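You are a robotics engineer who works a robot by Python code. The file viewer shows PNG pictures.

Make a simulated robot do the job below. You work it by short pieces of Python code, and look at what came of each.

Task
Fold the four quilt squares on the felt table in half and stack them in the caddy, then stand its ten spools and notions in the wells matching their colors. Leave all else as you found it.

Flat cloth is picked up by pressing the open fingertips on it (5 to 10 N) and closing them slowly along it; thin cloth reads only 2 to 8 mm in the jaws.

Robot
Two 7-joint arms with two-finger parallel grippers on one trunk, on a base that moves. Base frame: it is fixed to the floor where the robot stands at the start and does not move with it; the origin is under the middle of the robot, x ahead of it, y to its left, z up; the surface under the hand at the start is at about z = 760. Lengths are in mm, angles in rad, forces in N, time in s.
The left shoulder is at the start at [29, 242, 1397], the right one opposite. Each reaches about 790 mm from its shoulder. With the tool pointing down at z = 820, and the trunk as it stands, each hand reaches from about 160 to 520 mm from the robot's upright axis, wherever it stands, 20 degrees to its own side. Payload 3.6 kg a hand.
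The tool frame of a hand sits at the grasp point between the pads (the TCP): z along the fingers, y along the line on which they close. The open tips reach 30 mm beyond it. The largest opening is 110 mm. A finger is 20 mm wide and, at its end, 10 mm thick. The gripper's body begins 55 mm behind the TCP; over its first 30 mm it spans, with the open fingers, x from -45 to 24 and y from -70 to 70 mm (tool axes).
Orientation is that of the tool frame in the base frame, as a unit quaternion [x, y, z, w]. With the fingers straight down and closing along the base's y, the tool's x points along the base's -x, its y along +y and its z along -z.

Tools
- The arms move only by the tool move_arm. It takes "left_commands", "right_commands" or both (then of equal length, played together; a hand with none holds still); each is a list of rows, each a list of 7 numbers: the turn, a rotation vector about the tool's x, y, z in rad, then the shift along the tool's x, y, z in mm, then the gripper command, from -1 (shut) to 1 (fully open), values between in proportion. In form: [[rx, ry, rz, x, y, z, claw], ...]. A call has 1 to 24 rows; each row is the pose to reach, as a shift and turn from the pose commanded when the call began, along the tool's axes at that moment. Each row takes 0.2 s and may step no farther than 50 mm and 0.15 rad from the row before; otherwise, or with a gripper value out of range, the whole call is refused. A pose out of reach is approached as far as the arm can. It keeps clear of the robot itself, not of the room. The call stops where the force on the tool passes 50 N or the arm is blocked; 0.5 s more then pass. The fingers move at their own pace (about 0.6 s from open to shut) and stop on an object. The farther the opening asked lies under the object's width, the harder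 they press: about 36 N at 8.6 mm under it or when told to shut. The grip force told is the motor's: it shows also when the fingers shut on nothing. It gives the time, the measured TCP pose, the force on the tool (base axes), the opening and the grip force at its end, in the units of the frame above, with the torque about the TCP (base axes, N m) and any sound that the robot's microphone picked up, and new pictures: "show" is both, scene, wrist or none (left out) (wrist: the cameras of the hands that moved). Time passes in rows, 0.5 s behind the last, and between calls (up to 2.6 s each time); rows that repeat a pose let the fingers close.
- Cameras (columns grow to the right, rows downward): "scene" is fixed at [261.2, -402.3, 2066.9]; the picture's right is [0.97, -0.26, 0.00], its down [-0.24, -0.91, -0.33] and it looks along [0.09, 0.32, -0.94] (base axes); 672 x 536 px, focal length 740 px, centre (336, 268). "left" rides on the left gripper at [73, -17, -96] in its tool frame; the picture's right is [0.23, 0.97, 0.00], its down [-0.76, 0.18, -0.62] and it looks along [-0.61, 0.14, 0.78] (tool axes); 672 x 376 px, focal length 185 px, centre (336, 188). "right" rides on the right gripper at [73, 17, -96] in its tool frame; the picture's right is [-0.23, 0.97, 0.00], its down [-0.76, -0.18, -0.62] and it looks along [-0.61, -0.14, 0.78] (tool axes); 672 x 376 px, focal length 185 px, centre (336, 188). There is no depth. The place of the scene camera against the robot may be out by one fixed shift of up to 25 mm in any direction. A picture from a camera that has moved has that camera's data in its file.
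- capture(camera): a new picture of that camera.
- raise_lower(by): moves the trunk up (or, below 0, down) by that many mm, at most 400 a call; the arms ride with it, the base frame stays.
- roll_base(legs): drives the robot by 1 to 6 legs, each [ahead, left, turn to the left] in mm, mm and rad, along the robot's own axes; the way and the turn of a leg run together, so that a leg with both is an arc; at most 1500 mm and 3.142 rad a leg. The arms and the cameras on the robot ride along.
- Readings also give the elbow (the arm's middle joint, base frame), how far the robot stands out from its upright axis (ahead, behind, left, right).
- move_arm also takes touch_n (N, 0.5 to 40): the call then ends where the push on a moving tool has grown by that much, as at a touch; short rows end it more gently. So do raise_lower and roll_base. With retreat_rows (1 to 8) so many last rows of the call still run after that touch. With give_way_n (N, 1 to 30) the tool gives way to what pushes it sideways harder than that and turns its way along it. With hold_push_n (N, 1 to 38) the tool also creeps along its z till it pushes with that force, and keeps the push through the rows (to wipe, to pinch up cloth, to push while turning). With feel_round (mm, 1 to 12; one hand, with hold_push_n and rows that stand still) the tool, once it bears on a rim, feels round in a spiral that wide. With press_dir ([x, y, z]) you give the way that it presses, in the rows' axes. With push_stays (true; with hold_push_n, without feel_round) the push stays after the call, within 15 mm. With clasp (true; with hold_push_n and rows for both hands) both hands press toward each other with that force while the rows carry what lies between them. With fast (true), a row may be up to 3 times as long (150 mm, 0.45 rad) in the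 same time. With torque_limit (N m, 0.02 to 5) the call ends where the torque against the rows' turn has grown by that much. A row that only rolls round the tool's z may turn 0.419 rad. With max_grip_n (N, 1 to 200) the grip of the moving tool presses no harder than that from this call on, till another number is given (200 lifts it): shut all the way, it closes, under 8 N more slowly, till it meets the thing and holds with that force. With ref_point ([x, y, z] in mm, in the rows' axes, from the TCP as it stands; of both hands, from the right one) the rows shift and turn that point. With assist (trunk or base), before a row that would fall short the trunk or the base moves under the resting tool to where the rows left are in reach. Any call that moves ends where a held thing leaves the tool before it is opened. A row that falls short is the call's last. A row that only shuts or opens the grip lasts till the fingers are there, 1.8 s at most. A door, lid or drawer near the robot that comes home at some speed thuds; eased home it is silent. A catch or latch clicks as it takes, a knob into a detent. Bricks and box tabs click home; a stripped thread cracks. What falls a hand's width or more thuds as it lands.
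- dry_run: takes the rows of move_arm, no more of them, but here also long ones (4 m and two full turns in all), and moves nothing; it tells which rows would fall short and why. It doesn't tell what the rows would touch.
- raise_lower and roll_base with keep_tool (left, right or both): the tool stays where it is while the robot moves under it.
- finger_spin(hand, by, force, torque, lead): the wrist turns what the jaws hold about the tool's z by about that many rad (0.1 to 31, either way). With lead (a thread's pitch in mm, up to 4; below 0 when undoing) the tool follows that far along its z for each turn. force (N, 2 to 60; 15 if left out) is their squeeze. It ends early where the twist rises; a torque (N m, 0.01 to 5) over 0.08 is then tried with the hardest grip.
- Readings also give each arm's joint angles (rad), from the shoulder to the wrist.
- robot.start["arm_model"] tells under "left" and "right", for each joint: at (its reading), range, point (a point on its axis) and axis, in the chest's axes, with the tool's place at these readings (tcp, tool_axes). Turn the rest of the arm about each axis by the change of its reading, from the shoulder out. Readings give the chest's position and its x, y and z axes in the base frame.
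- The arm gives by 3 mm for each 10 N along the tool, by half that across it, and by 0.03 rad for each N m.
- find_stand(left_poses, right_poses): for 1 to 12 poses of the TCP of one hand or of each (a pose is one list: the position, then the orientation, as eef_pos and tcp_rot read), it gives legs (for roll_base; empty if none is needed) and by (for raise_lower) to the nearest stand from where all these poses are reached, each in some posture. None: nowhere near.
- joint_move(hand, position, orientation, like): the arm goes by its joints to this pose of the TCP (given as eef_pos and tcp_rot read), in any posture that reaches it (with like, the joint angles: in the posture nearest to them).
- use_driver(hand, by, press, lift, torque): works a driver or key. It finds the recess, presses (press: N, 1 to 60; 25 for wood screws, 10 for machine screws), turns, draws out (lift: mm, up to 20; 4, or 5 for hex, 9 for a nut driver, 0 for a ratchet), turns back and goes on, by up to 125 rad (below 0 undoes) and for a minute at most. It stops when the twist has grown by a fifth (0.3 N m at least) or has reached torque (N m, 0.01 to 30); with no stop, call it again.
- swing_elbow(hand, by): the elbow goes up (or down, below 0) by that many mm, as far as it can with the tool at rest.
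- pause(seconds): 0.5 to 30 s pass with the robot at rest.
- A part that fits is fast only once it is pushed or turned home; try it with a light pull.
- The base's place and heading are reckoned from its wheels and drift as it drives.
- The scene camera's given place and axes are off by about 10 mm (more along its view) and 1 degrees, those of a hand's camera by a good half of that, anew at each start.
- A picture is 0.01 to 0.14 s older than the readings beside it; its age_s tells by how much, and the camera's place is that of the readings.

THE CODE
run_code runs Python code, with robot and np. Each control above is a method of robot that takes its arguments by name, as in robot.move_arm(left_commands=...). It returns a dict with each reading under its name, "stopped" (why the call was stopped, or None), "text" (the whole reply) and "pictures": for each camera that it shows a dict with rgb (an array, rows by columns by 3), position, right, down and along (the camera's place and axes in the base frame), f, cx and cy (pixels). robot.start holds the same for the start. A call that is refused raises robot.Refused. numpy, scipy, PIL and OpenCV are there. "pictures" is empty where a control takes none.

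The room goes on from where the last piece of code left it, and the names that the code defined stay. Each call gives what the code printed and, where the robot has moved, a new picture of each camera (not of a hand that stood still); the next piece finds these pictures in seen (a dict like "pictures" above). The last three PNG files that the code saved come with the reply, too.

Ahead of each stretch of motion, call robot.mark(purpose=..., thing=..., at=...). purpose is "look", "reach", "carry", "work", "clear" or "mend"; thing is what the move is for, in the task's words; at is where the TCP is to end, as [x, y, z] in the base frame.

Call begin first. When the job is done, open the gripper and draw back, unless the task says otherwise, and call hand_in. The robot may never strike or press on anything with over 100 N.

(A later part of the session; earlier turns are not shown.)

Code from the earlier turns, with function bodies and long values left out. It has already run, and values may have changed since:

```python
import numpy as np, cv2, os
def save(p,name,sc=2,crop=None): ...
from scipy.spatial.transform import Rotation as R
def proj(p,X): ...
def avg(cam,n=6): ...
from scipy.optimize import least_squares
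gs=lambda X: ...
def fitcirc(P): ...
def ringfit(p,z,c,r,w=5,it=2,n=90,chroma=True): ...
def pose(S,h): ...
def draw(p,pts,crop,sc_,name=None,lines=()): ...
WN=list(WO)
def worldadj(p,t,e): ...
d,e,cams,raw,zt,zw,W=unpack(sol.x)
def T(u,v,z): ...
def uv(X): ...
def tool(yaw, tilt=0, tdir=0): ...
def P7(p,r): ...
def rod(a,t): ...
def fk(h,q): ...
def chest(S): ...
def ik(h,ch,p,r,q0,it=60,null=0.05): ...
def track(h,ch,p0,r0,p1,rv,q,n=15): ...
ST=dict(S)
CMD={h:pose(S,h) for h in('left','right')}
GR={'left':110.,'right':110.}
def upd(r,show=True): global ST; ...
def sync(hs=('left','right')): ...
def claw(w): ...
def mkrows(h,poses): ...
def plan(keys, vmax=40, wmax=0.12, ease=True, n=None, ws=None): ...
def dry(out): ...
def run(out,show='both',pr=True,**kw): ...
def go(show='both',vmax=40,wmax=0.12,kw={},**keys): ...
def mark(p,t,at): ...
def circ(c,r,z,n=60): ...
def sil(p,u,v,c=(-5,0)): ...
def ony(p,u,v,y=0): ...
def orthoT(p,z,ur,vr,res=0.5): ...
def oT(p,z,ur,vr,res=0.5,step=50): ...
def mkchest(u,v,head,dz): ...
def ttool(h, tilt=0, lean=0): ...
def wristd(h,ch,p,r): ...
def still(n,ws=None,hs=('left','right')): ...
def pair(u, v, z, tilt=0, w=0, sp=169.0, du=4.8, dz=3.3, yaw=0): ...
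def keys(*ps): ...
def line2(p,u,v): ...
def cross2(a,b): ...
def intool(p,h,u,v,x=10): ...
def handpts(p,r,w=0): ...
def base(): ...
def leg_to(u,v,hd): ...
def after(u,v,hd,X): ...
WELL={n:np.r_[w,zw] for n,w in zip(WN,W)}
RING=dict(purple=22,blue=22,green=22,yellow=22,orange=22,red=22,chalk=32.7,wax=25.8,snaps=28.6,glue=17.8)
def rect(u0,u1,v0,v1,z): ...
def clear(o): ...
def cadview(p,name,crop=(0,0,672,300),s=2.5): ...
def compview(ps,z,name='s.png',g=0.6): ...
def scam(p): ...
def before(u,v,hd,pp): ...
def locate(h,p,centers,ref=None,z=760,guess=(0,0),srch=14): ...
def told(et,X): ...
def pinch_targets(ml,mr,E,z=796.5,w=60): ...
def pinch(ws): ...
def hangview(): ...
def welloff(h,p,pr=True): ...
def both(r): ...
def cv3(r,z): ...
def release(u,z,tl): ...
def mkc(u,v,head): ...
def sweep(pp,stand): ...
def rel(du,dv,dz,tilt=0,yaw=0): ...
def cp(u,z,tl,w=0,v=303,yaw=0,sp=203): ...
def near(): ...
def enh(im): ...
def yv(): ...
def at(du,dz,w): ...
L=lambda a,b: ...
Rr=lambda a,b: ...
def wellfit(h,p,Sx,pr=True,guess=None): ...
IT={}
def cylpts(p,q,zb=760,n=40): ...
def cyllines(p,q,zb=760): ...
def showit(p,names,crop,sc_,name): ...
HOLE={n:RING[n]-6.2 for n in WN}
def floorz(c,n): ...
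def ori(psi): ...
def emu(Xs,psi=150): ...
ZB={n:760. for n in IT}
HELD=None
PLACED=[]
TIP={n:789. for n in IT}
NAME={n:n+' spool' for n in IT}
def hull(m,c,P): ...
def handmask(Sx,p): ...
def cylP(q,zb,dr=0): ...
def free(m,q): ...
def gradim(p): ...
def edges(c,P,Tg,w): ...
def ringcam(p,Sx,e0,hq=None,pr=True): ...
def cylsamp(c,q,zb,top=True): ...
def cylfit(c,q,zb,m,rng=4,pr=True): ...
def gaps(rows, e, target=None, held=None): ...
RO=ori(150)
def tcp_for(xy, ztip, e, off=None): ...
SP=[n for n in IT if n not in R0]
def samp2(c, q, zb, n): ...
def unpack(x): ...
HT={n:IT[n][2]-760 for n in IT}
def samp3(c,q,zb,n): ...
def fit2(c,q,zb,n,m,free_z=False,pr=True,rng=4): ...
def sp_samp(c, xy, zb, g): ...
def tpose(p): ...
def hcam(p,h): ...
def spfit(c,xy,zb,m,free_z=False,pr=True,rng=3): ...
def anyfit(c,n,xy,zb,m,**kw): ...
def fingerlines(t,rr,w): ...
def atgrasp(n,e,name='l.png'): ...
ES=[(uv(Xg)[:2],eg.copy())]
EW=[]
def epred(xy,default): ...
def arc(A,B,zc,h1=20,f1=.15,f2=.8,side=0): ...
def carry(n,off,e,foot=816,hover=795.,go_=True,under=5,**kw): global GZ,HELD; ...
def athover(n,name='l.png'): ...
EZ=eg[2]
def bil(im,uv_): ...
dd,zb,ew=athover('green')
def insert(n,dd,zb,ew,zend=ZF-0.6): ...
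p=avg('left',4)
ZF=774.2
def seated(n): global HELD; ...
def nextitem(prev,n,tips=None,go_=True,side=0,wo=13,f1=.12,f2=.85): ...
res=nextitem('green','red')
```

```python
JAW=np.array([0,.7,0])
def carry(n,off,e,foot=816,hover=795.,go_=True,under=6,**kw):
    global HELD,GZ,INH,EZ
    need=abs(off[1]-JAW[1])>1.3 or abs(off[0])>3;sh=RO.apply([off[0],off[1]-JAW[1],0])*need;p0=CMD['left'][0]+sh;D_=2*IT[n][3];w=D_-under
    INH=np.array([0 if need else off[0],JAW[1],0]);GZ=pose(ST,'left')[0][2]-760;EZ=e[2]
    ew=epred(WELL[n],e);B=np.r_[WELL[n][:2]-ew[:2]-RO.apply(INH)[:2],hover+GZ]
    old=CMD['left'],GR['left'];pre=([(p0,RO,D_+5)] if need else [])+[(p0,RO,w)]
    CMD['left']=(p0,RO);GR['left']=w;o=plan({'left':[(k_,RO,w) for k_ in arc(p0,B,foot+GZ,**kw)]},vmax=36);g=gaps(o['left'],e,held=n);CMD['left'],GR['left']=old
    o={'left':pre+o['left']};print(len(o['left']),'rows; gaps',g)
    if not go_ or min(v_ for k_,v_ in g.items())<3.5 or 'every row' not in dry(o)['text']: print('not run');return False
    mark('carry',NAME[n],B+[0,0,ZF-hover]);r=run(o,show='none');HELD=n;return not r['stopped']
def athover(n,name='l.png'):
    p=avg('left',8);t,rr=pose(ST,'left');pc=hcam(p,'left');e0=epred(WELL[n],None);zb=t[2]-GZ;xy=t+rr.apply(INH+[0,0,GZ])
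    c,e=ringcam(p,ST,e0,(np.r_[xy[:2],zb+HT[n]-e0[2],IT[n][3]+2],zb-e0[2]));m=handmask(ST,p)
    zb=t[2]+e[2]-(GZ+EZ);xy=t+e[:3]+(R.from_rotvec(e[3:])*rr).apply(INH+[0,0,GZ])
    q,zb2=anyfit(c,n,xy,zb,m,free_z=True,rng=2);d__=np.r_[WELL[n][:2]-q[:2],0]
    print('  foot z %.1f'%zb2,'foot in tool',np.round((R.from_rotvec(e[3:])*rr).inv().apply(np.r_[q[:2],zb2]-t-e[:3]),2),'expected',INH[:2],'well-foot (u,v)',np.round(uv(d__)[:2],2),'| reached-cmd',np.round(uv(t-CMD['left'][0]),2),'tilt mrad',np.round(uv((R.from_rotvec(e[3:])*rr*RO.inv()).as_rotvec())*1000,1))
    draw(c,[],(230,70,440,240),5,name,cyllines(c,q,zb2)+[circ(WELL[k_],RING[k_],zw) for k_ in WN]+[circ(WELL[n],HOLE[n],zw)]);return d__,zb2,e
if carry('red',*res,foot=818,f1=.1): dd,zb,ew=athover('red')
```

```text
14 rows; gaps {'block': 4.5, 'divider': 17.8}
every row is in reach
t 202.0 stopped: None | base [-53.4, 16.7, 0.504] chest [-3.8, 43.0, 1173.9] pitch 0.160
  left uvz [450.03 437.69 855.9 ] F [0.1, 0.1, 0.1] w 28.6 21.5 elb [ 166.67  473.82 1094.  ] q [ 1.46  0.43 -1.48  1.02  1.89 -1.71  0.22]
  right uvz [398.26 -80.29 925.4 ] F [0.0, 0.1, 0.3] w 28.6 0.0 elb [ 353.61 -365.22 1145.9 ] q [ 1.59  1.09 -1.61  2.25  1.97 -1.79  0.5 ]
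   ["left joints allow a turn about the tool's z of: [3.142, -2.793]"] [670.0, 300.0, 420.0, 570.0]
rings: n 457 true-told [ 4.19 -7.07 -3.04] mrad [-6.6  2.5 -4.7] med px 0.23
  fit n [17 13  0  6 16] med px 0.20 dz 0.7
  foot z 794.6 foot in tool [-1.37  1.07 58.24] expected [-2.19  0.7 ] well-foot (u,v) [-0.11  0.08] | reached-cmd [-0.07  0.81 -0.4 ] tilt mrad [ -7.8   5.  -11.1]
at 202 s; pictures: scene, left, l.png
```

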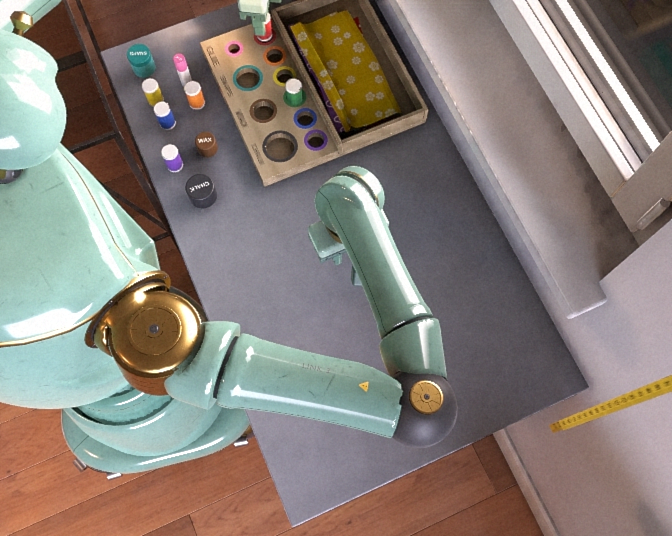

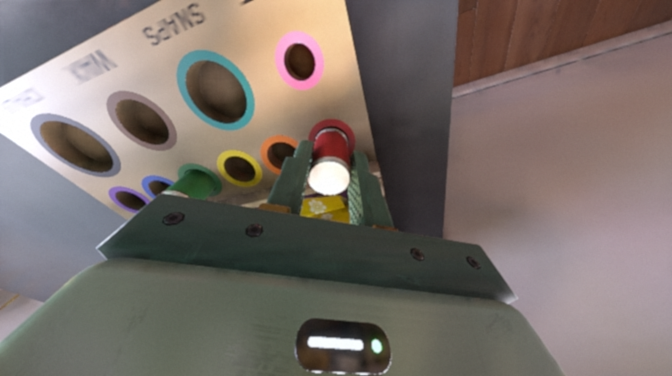

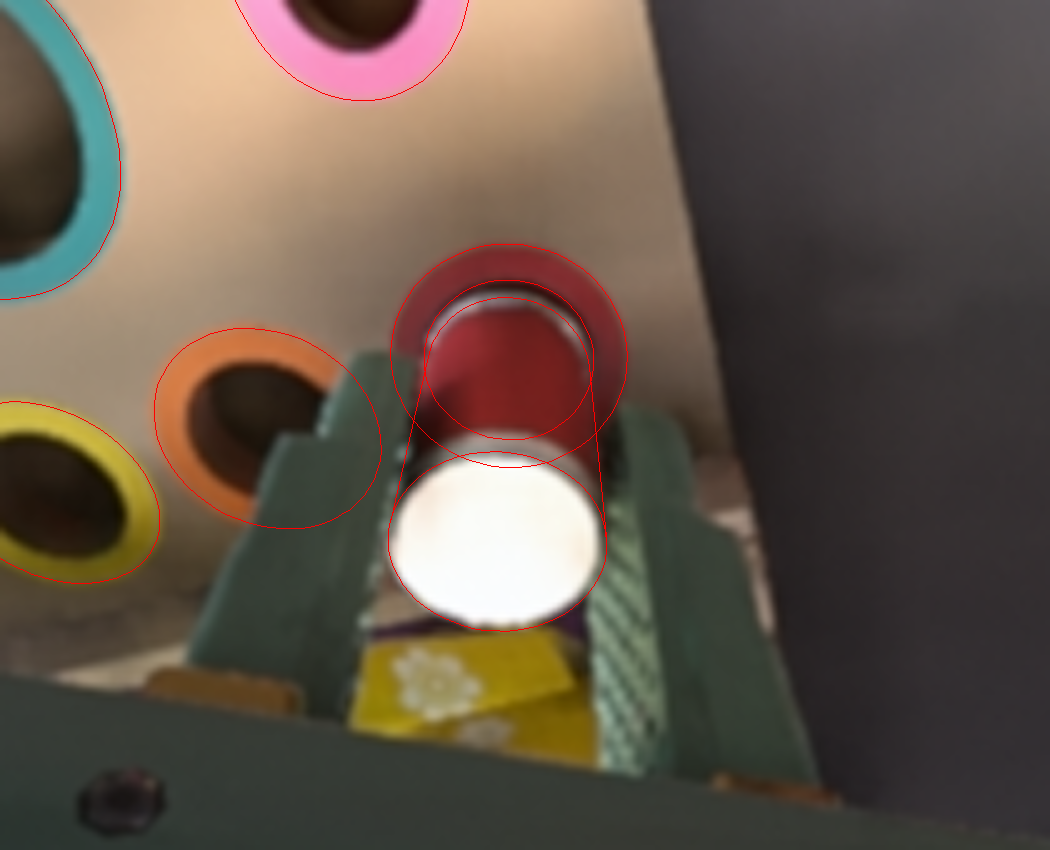

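```python
def insert(n,dd,zb,ew,zend=None):
    zend=zend or ZF-0.7
    sync(('left',));p0,r0=CMD['left'];w=GR['left'];big=np.linalg.norm(dd)>1.2
    zs=([zb*.6+791.5*.4] if big else [])+[791.8,789.3,786,781.5,777.8,775.3,zend]
    o={'left':[(p0+dd*(0.7 if i==0 and big else 1)+[0,0,z-zb],r0,w) for i,z in enumerate(zs)]}
    r=run(o,show='none',touch_n=5);t=pose(ST,'left')[0];zf=zb+t[2]-p0[2];EW.append((uv(p0)[:2],ew.copy()))
    print('  foot z now %.1f'%zf,'lateral miss',np.round(uv(t-p0-dd)[:2],2),'F',ST['left_wrist_force']);return zf
BI=RO.apply([-.3,0,0])
zf=insert('red',dd+BI,zb,ew)
p=avg('left',4);save(p,'m.png',4,(230,70,440,240))
if zf<776 and abs(ST['left_wrist_force'][2])<9: res=nextitem('red','glue',tips=858,f1=.15,f2=.8)
```

```text
t 204.2 stopped: stopped in row 7 (left hand): the force on the tool changed by as much as was asked; the commanded pose now lies on the row's line, as far along as the tool got | base [-53.4, 16.7, 0.504] chest [-3.9, 43.0, 1173.9] pitch 0.160
  left uvz [450.26 437.86 836.  ] F [-0.2, 0.0, 0.2] w 28.6 21.4 elb [ 167.78  467.59 1084.  ] q [ 1.42  0.41 -1.47  0.97  1.86 -1.67  0.18]
  right uvz [398.05 -80.36 925.3 ] F [0.1, 0.1, 0.4] w 28.6 0.0 elb [ 353.61 -365.22 1145.9 ] q [ 1.58  1.09 -1.61  2.25  1.97 -1.79  0.5 ]
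   ["left joints allow a turn about the tool's z of: [3.142, -2.967]", "stopped in row 7 (left hand): the force on the tool changed by as much as was asked; the commanded pose now lies on the row's line, as far along as the tool got"] [670.0, 300.0, 410.0, 570.0]
  foot z now 774.7 lateral miss [0.08 0.24] F [-0.2, 0.0, 0.2]
12 rows; gaps {'orange': 4.7, 'glue': 5.9, 'red': 3.1, 'block': 15.6, 'divider': 8.1} e [ 4.1 -5.7 -2.7]
every row is in reach
t 207.3 stopped: None | base [-53.4, 16.7, 0.504] chest [-3.9, 43.1, 1173.9] pitch 0.160
  left uvz [276.49 416.36 823.9 ] F [0.0, -0.1, 0.3] w 34.7 0.1 elb [  34.84  560.99 1085.  ] q [ 1.31  0.93 -1.54  1.89  1.71 -1.62  0.6 ]
  right uvz [398.06 -80.26 925.5 ] F [-0.1, -0.1, 0.4] w 28.6 0.1 elb [ 353.61 -365.22 1145.9 ] q [ 1.59  1.09 -1.61  2.25  1.97 -1.79  0.5 ]
   ["left joints allow a turn about the tool's z of: [3.491, -2.443]"] [500.0, 300.0, 540.0, 570.0]
  fit glue n [ 4  0 17 19 22] med px 0.39 dz 0.0
  foot in tool [-0.87  1.75 61.19] true-told [ 2.99 -5.05 -2.71]
at 207 s; pictures: scene, left, m.png, l.png
```

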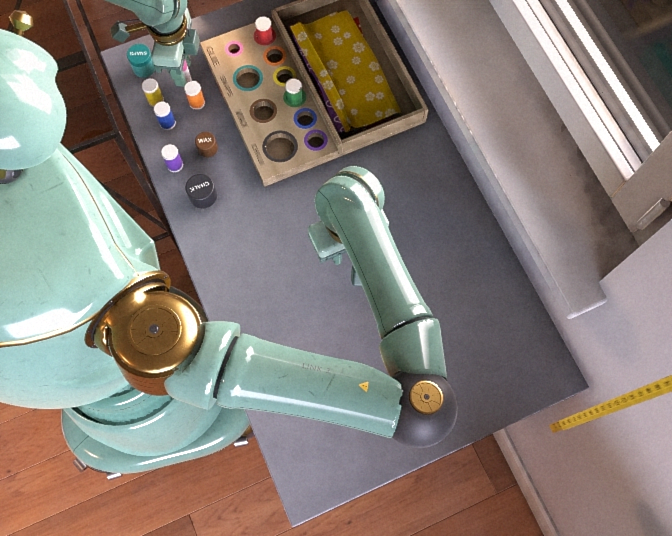

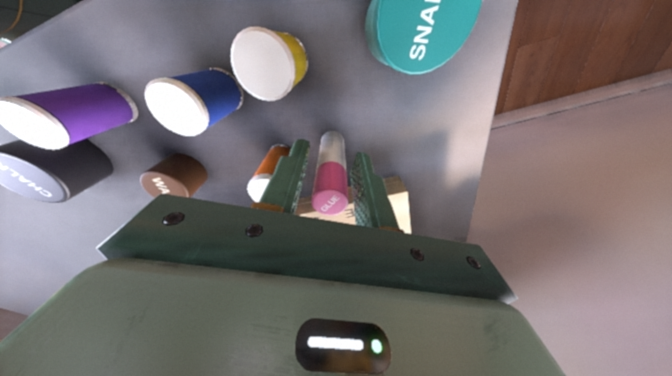

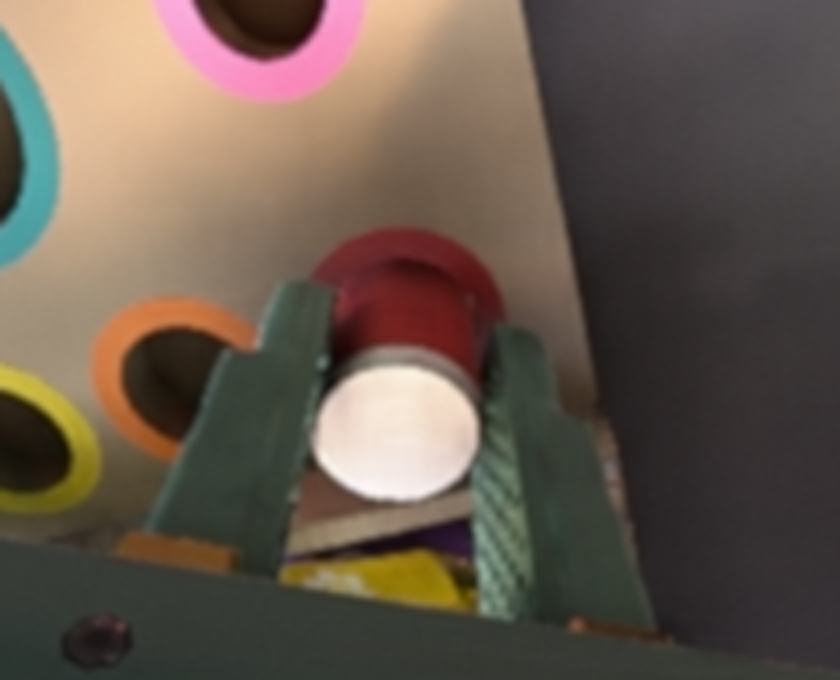

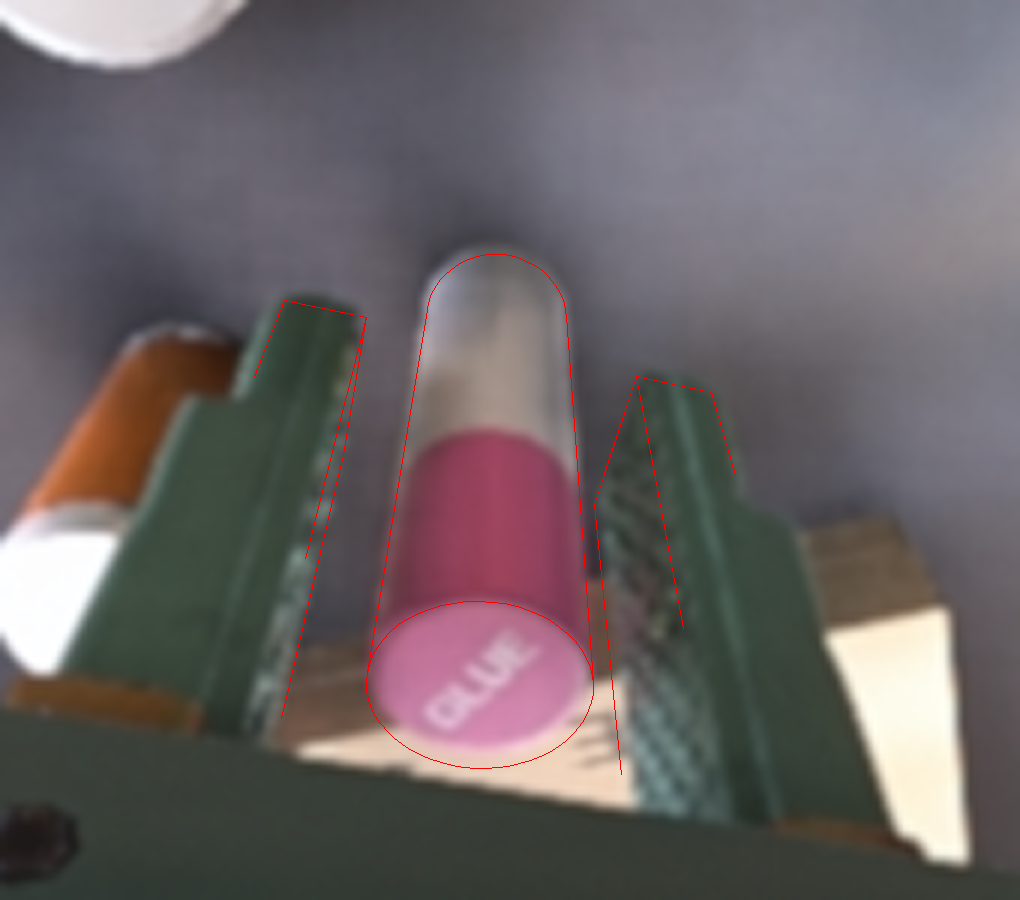

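```python
def gen_samp(c,xy,zb,g):
    # g: r_top, r_body, height, height of the cap's lower edge, r_cap
    o=np.array(c['position']);dv=o[:2]-xy;a0=np.arctan2(dv[1],dv[0]);da=np.arccos(g[1]/np.linalg.norm(dv));P=[];Tg=[];K=[];zt=zb+g[2]
    def ring(a,z,k_,r_): P.append(np.c_[xy[0]+r_*np.cos(a),xy[1]+r_*np.sin(a),np.full(len(a),z)]);Tg.append(np.c_[-np.sin(a),np.cos(a),0*a]);K.extend([k_]*len(a))
    f_=np.linspace(-1,1,20)
    ring(a0+np.pi+f_*1.3,zt,0,g[0]);ring(a0+f_*1.1,zt,4,g[0]);ring(a0+f_*1.2,zb+.5,2,g[1])
    if g[3]>0: ring(a0+f_*1.1,zb+g[3],1,g[4])
    for s in(-1,1):
        z=np.linspace(zb+3,zb+(g[3] if g[3]>0 else g[2])-3,10);P.append(np.c_[np.full(10,xy[0]+g[1]*np.cos(a0+s*da)),np.full(10,xy[1]+g[1]*np.sin(a0+s*da)),z]);Tg.append(np.tile([0,0,1.],(10,1)));K.extend([3]*10)
    return np.concatenate(P),np.concatenate(Tg),np.array(K)
GG={}
def shapefit(n,g0,e,dx=0):
    p=avg('left',10);t,rr=pose(ST,'left');c=worldadj(hcam(p,'left'),t,e);m=cv2.dilate(handmask(ST,p),np.ones((3,3),np.uint8));x=np.r_[IT[n][:2]+RO.apply([dx,0,0])[:2],g0];x0=x.copy()
    for w in(3,2.2,1.6,1.4):
        P,Tg,K=gen_samp(c,x[:2],760,x[2:]);E2,N,ok=edges(c,P,Tg,w);ok&=free(m,proj(c,P))
        s=least_squares(lambda y:np.r_[((proj(c,gen_samp(c,y[:2],760,y[2:])[0])-E2)*N).sum(1)[ok]/.3,(y-x0)[2:]/[1,.4,.5,3 if g0[3]>0 else 1e-3,.3]],x,loss='cauchy');x=s.x
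    off=(R.from_rotvec(e[3:])*rr).inv().apply(np.r_[x[:2],760]-t-e[:3])
    print('foot in tool',off,'shape',x[2:],np.bincount(K[ok]),'med px %.2f'%(np.median(abs(s.fun))*.3));GG[n]=x[2:].copy()
    draw(c,gen_samp(c,x[:2],760,x[2:])[0],(280,105,390,225),9,'l.png');return off
def genfit(c,n,xy,zb,m,free_z=False,pr=True,rng=3):
    m=cv2.dilate(m,np.ones((3,3),np.uint8));x=np.r_[xy[:2],zb];G=gradim(c);P,Tg,K=gen_samp(c,x[:2],zb,GG[n]);P=P[free(m,proj(c,P))];g=np.arange(-rng,rng+.1,.3)
    x[:2]+=max((np.sqrt(bil(G,proj(c,P+[a_,b_,0]))[:,0]).mean(),a_,b_) for a_ in g for b_ in g)[1:]
    for w in(1.8,1.5,1.4):
        P,Tg,K=gen_samp(c,x[:2],x[2],GG[n]);E2,N,ok=edges(c,P,Tg,w);ok&=free(m,proj(c,P))
        s=least_squares(lambda y:np.r_[((proj(c,P+y)-E2)*N).sum(1)[ok]/.3,(x[2]+y[2]-zb)/(.5 if free_z else .01)],[0,0,0],loss='cauchy');x+=s.x
    if pr: print('  fit n',np.bincount(K[ok],minlength=5),'med px %.2f'%(np.median(abs(s.fun))*.3),'dz %.1f'%(x[2]-zb))
    return np.r_[x[:2],x[2]+GG[n][2],GG[n][1]],x[2]
def anyfit(c,n,xy,zb,m,**kw):
    return spfit(c,xy,zb,m,**kw) if n in SP else genfit(c,n,xy,zb,m,**kw) if n in GG else fit2(c,np.r_[xy[:2],zb+HT[n],IT[n][3]],zb,n,m,**kw)
off=shapefit('glue',[9.7,10.6,82,47,10.6],res[1],0.8)
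```

```text
Traceback (most recent call last):
  File "code97", line 30, in <module>
    off=shapefit('glue',[9.7,10.6,82,47,10.6],res[1],0.8)
  File "code97", line 16, in shapefit
    s=least_squares(lambda y:np.r_[((proj(c,gen_samp(c,y[:2],760,y[2:])[0])-E2)*N).sum(1)[ok]/.3,(y-x0)[2:]/[1,.4,.5,3 if g0[3]>0 else 1e-3,.3]],x,loss='cauchy');x=s.x
  File "code97", line 16, in <lambda>
    s=least_squares(lambda y:np.r_[((proj(c,gen_samp(c,y[:2],760,y[2:])[0])-E2)*N).sum(1)[ok]/.3,(y-x0)[2:]/[1,.4,.5,3 if g0[3]>0 else 1e-3,.3]],x,loss='cauchy');x=s.x
                                     ~~~~~~~~~~~~~~~~~~~~~~~~~~~~~~~~~~~~~~^~~
ValueError: operands could not be broadcast together with shapes (80,2) (100,2)
at 207 s; pictures: none, as the robot has not moved
```

```python
def shapefit(n,g0,e,dx=0):
    p=avg('left',10);t,rr=pose(ST,'left');c=worldadj(hcam(p,'left'),t,e);m=cv2.dilate(handmask(ST,p),np.ones((3,3),np.uint8));x=np.r_[IT[n][:2]+RO.apply([dx,0,0])[:2],g0];x0=x.copy()
    for w in(3,2.2,1.6,1.4):
        P,Tg,K=gen_samp(c,x[:2],760,x[2:]);E2,N,ok=edges(c,P,Tg,w);ok&=free(m,proj(c,P))
        s=least_squares(lambda y:np.r_[((proj(c,gen_samp(c,(x+y)[:2],760,(x+y)[2:])[0])-E2)*N).sum(1)[ok]/.3,(x+y-x0)[2:]/[1,.4,.5,3,.3]],np.zeros(7),bounds=(-3,3),loss='cauchy');x=x+s.x
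    off=(R.from_rotvec(e[3:])*rr).inv().apply(np.r_[x[:2],760]-t-e[:3])
    print('foot in tool',off,'shape',x[2:],np.bincount(K[ok]),'med px %.2f'%(np.median(abs(s.fun))*.3));GG[n]=x[2:].copy()
    draw(c,gen_samp(c,x[:2],760,x[2:])[0],(280,105,390,225),9,'l.png');return off
eglue=epred(IT['glue'],None)
off=shapefit('glue',[9.7,10.6,82,47,10.6],res[1],0.8)
```

```text
foot in tool [ 0.58  1.29 61.19] shape [ 9.29 10.79 81.99 46.   11.56] [18  7 20 20 19] med px 0.14
at 207 s; pictures: l.png
```

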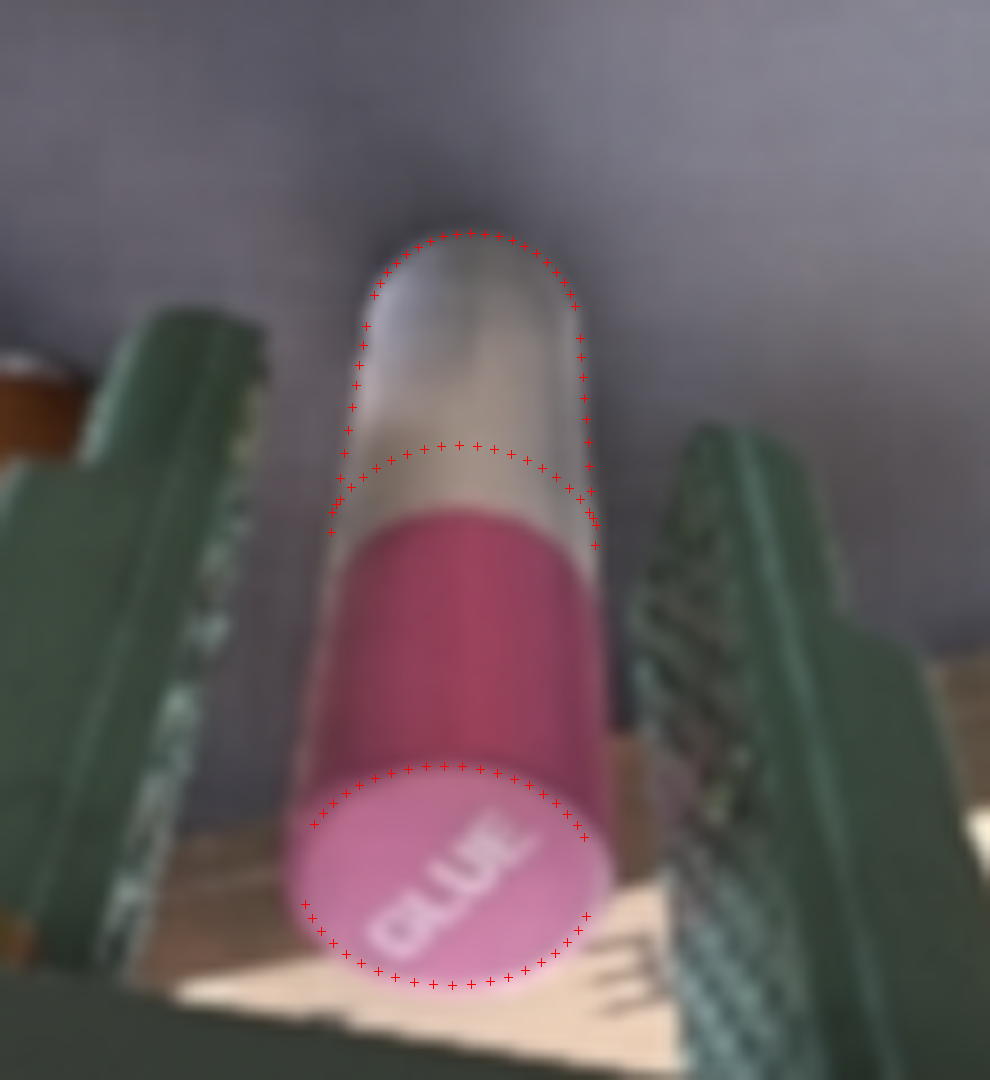

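```python
off=shapefit('glue',[9.3,10.7,82,53,9.8],res[1],0.8)
if carry('glue',off,res[1],foot=808,h1=26,f1=.2,f2=.7): dd,zb,ew=athover('glue','m.png')
```

```text
foot in tool [ 0.5   1.33 61.19] shape [ 9.29 10.85 81.87 52.64 10.08] [18 19 20 20 19] med px 0.11
7 rows; gaps {'orange': 10.6, 'block': 3.8}
every row is in reach
t 209.3 stopped: None | base [-53.4, 16.7, 0.504] chest [-3.9, 43.1, 1173.9] pitch 0.160
  left uvz [385.96 432.94 859.1 ] F [0.0, 0.3, -0.2] w 20.4 17.7 elb [ 114.12  522.06 1094.  ] q [ 1.42  0.66 -1.48  1.43  1.88 -1.73  0.43]
  right uvz [398.08 -80.16 925.4 ] F [0.0, 0.0, 0.3] w 28.6 0.0 elb [ 353.61 -365.22 1145.9 ] q [ 1.59  1.09 -1.61  2.25  1.97 -1.79  0.5 ]
   ["left joints allow a turn about the tool's z of: [3.491, -2.618]"] [610.0, 300.0, 480.0, 570.0]
rings: n 182 true-told [ 3.35 -6.18 -1.53] mrad [-3.9  3.7 -4.1] med px 0.14
  fit n [ 1 14 19  4 15] med px 0.15 dz 0.6
  foot z 797.0 foot in tool [ 0.76  0.96 60.55] expected [0.5 0.7] well-foot (u,v) [ 0.98 -0.15] | reached-cmd [-0.07 -0.14  0.2 ] tilt mrad [-5.8  4.4 -0.6]
at 209 s; pictures: scene, left, l.png, m.png
```

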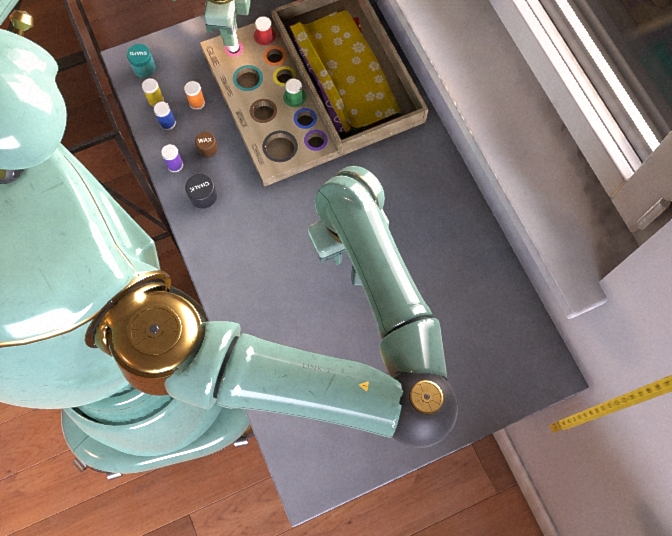

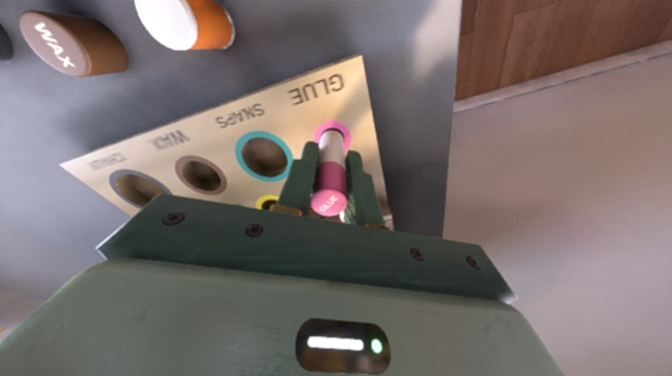

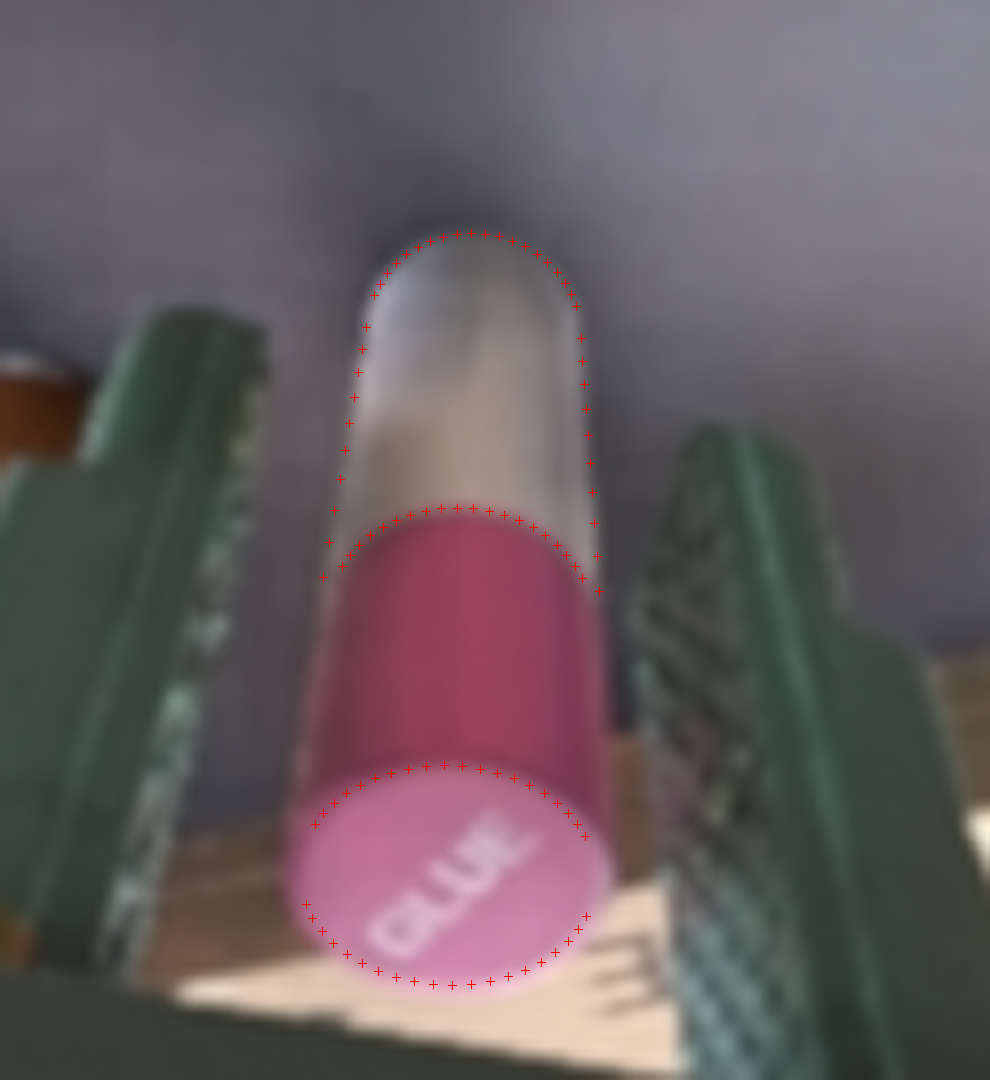

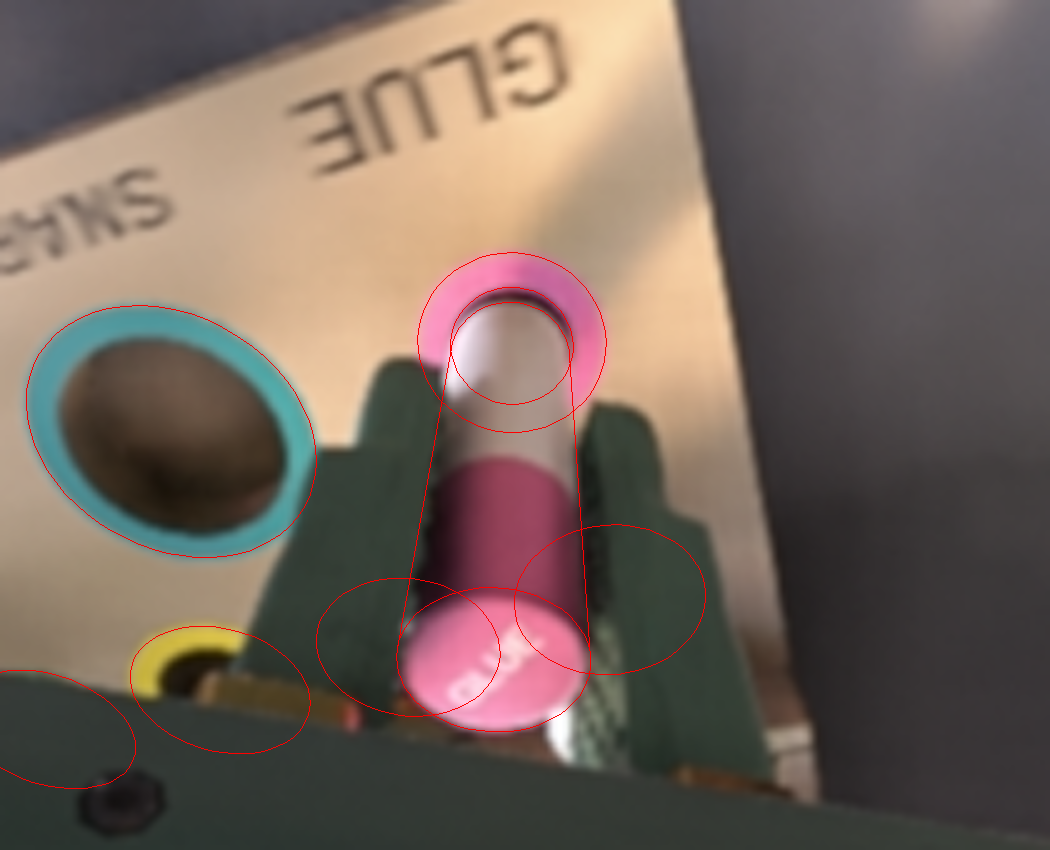

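```python
zf=insert('glue',dd*.75,796.0,ew)
p=avg('left',4);save(p,'m.png',4,(230,70,440,240))
if zf<776 and abs(ST['left_wrist_force'][2])<9: res=nextitem('glue','orange',tips=868,f1=.2,f2=.75)
```

```text
t 210.9 stopped: None | base [-53.4, 16.7, 0.504] chest [-4.1, 42.8, 1174.0] pitch 0.160
  left uvz [387.07 432.88 837.3 ] F [0.0, 0.1, 2.8] w 20.4 17.9 elb [ 115.25  516.64 1082.  ] q [ 1.38  0.64 -1.48  1.39  1.83 -1.68  0.39]
  right uvz [397.94 -80.44 925.5 ] F [0.0, 0.0, 0.3] w 28.6 0.0 elb [ 353.61 -365.22 1145.9 ] q [ 1.58  1.09 -1.61  2.25  1.97 -1.79  0.5 ]
   ["left joints allow a turn about the tool's z of: [3.316, -2.618]"] [610.0, 300.0, 470.0, 570.0]
  foot z now 774.2 lateral miss [0.37 0.05] F [0.0, 0.1, 2.8]
11 rows; gaps {'orange': 6.2, 'glue': 3.6, 'block': 17.9} e [ 3.2 -5.3 -2.6]
every row is in reach
t 213.7 stopped: None | base [-53.4, 16.7, 0.504] chest [-3.5, 43.3, 1173.1] pitch 0.161
  left uvz [279.78 366.45 820.8 ] F [0.0, -0.1, 0.1] w 42.5 0.1 elb [  64.07  547.4  1080.  ] q [ 1.34  0.83 -1.61  1.94  1.68 -1.63  0.77]
  right uvz [398.06 -80.26 925.4 ] F [0.3, 0.0, 0.3] w 28.6 0.2 elb [ 353.68 -365.44 1144.9 ] q [ 1.59  1.09 -1.61  2.25  1.97 -1.79  0.5 ]
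   ["left joints allow a turn about the tool's z of: [3.665, -2.269]"] [490.0, 300.0, 520.0, 570.0]
  fit n [20 20  0 17 20] med px 0.16 dz 0.0
  foot in tool [ 0.64  0.74 58.23] true-told [ 3.56 -5.27 -2.57]
at 214 s; pictures: scene, left, m.png, l.png
```

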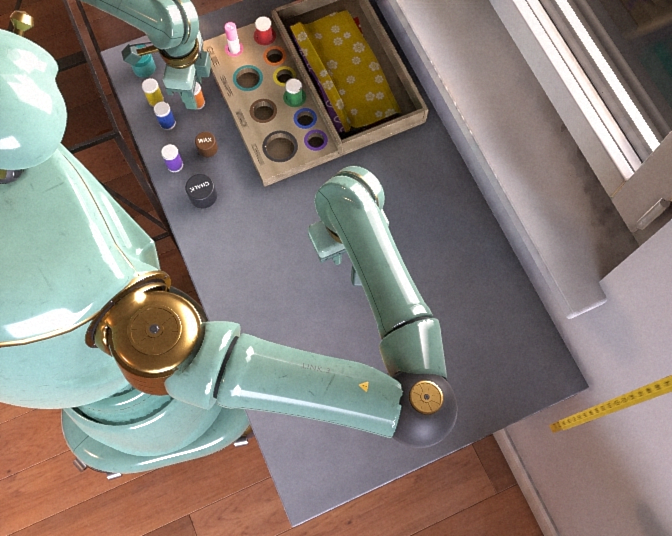

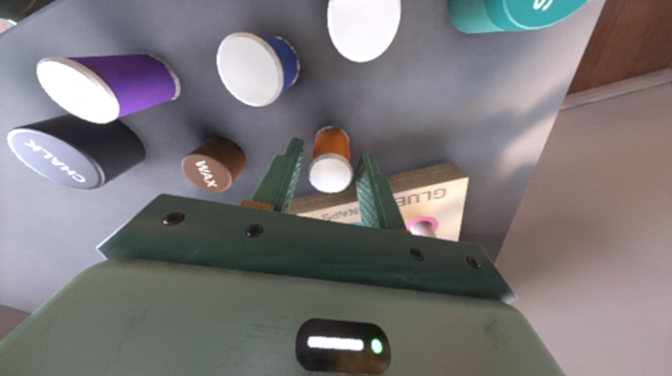

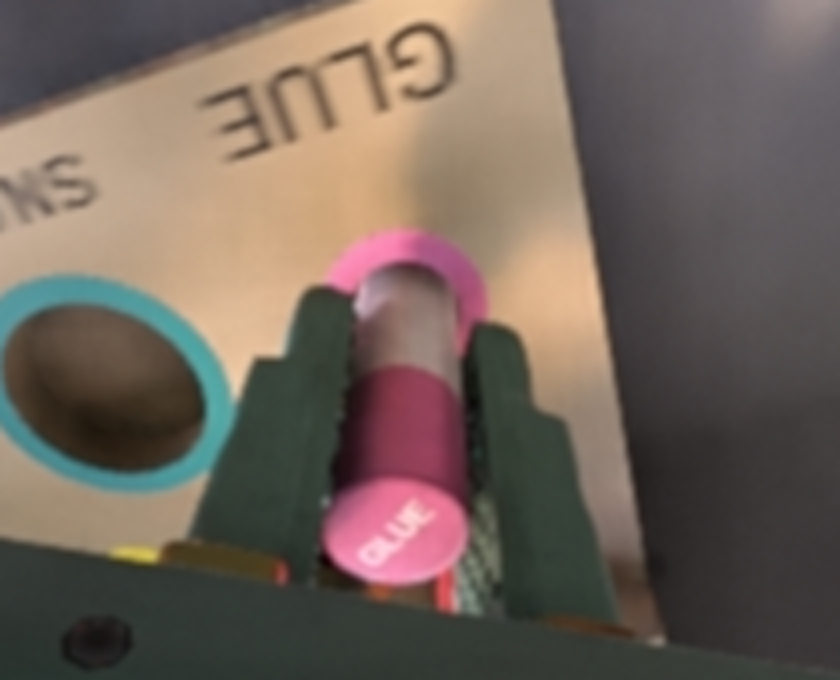

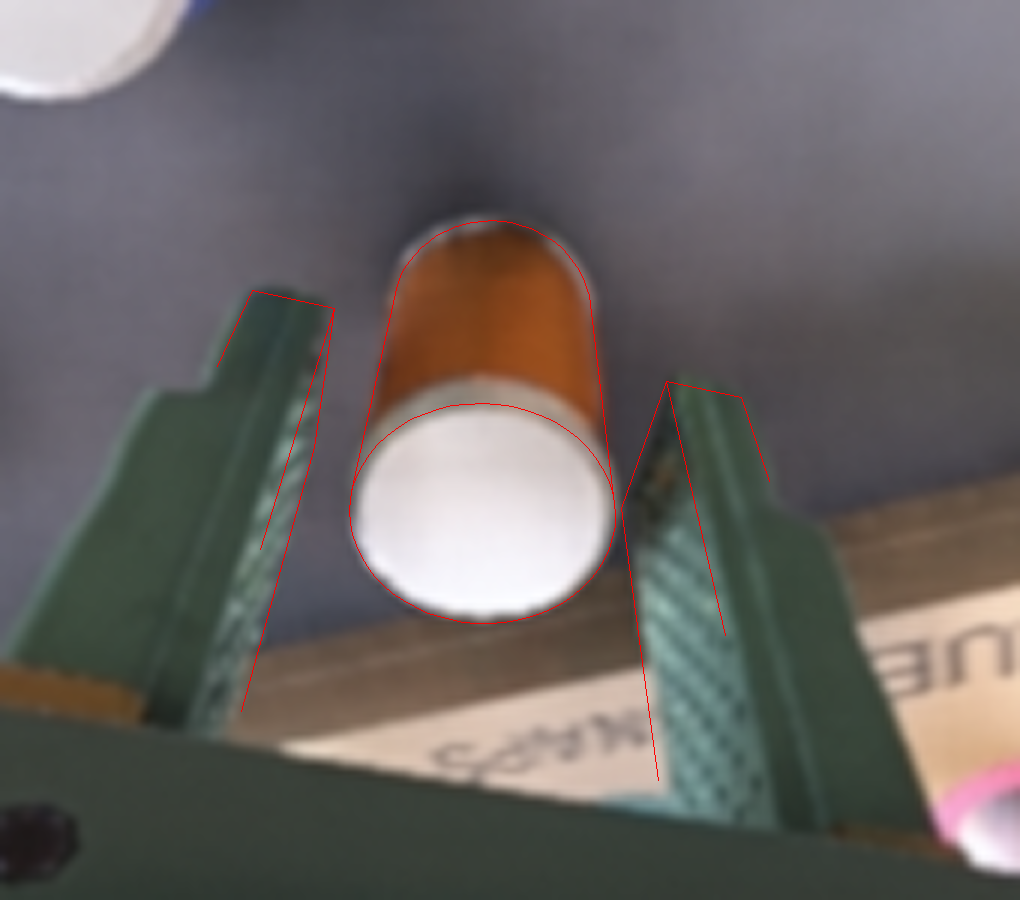

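```python
JAW=np.array([0,.9,0])
if carry('orange',*res,foot=810,h1=26,f1=.14,f2=.75): dd,zb,ew=athover('orange')
```

```text
9 rows; gaps {'glue': 13.3, 'red': 7.9, 'block': 3.8, 'divider': 15.0}
every row is in reach
t 216.3 stopped: None | base [-53.4, 16.7, 0.504] chest [-3.5, 43.3, 1173.1] pitch 0.161
  left uvz [452.22 385.82 855.6 ] F [-0.3, -0.3, -0.4] w 28.9 20.2 elb [ 175.99  462.24 1090.7 ] q [ 1.46  0.39 -1.49  1.11  1.88 -1.72  0.38]
  right uvz [398.16 -80.27 925.4 ] F [0.0, 0.0, 0.1] w 28.6 0.1 elb [ 353.68 -365.44 1144.9 ] q [ 1.59  1.09 -1.61  2.25  1.97 -1.79  0.5 ]
   ["left joints allow a turn about the tool's z of: [3.316, -2.967]"] [660.0, 300.0, 400.0, 570.0]
rings: n 412 true-told [ 3.65 -6.43 -2.38] mrad [-5.4  0.7 -4.6] med px 0.16
  fit n [16 14  0  5 16] med px 0.19 dz 0.9
  foot z 795.9 foot in tool [ 0.36  1.03 57.36] expected [0.64 0.9 ] well-foot (u,v) [-0.32  0.45] | reached-cmd [-0.07 -0.32 -0.2 ] tilt mrad [-4.2 -1.8 -0.7]
at 216 s; pictures: scene, left, l.png
```

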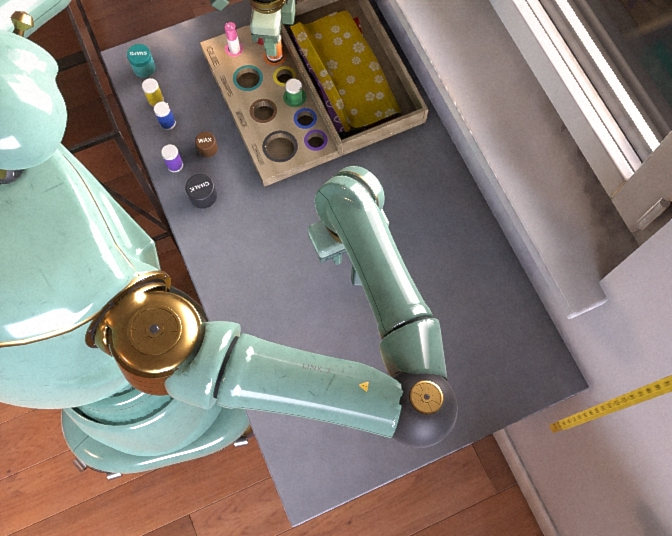

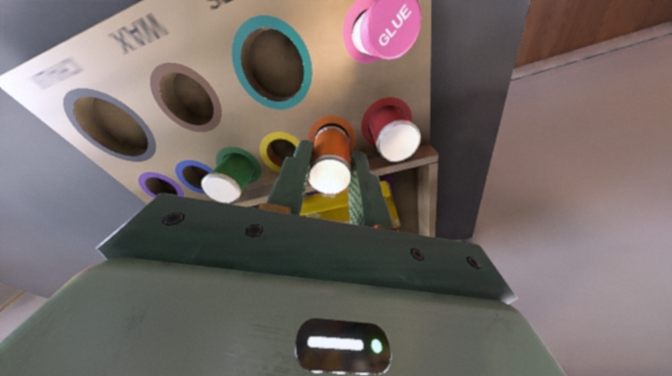

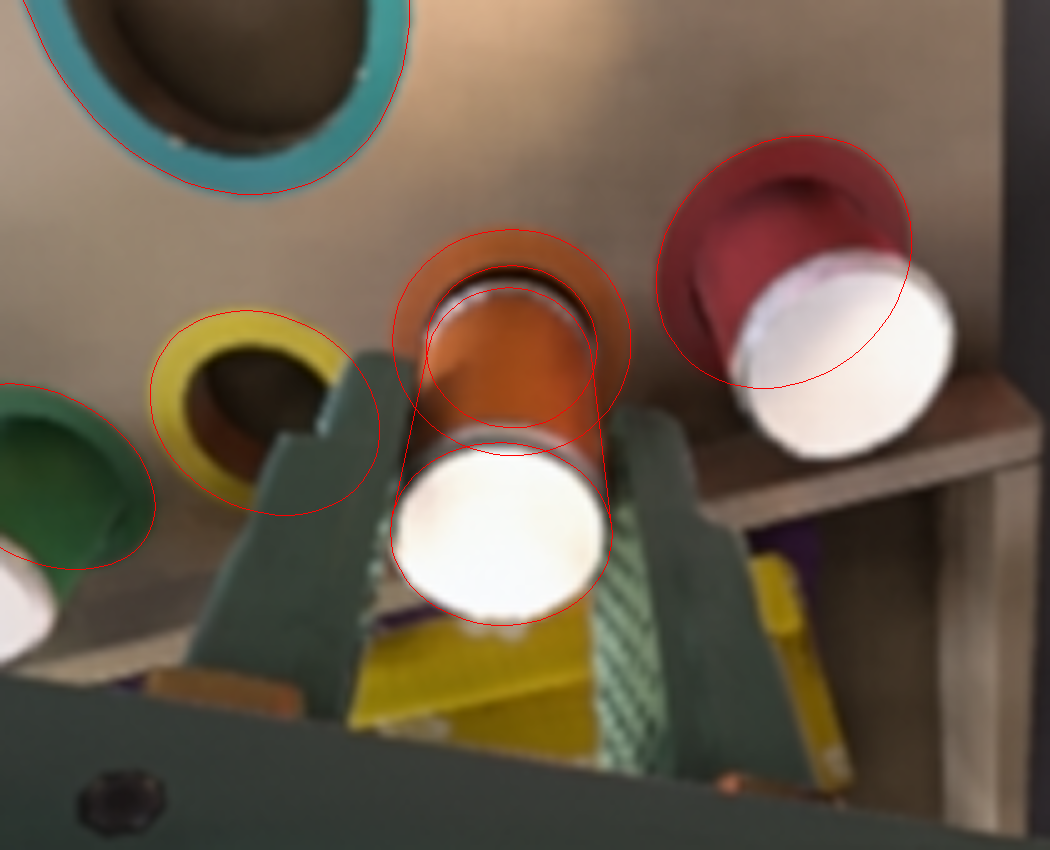

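```python
zf=insert('orange',dd+BI,zb-0.5,ew)
p=avg('left',4);save(p,'m.png',4,(230,70,440,240))
if zf<776 and abs(ST['left_wrist_force'][2])<9: res=nextitem('orange','yellow',side=24,f1=.14)
```

```text
t 218.0 stopped: None | base [-53.4, 16.7, 0.504] chest [-3.6, 43.2, 1173.2] pitch 0.161
  left uvz [452.18 385.52 834.4 ] F [0.0, 0.8, 2.4] w 28.9 19.6 elb [ 176.25  456.44 1080.2 ] q [ 1.42  0.37 -1.49  1.07  1.83 -1.68  0.34]
  right uvz [398.05 -80.36 925.5 ] F [0.2, -0.1, 0.1] w 28.6 0.2 elb [ 353.68 -365.44 1144.9 ] q [ 1.59  1.09 -1.61  2.25  1.97 -1.79  0.5 ]
   ["left joints allow a turn about the tool's z of: [3.316, -2.793]"] [660.0, 300.0, 400.0, 570.0]
  foot z now 774.2 lateral miss [ 0.02 -0.59] F [0.0, 0.8, 2.4]
13 rows; gaps {'yellow': 6.1, 'blue': 8.6, 'orange': 3.5, 'red': 3.2, 'block': 14.2, 'divider': 6.8} e [ 3.4 -5.3 -2.6]
not run
at 218 s; pictures: scene, left, m.png
```

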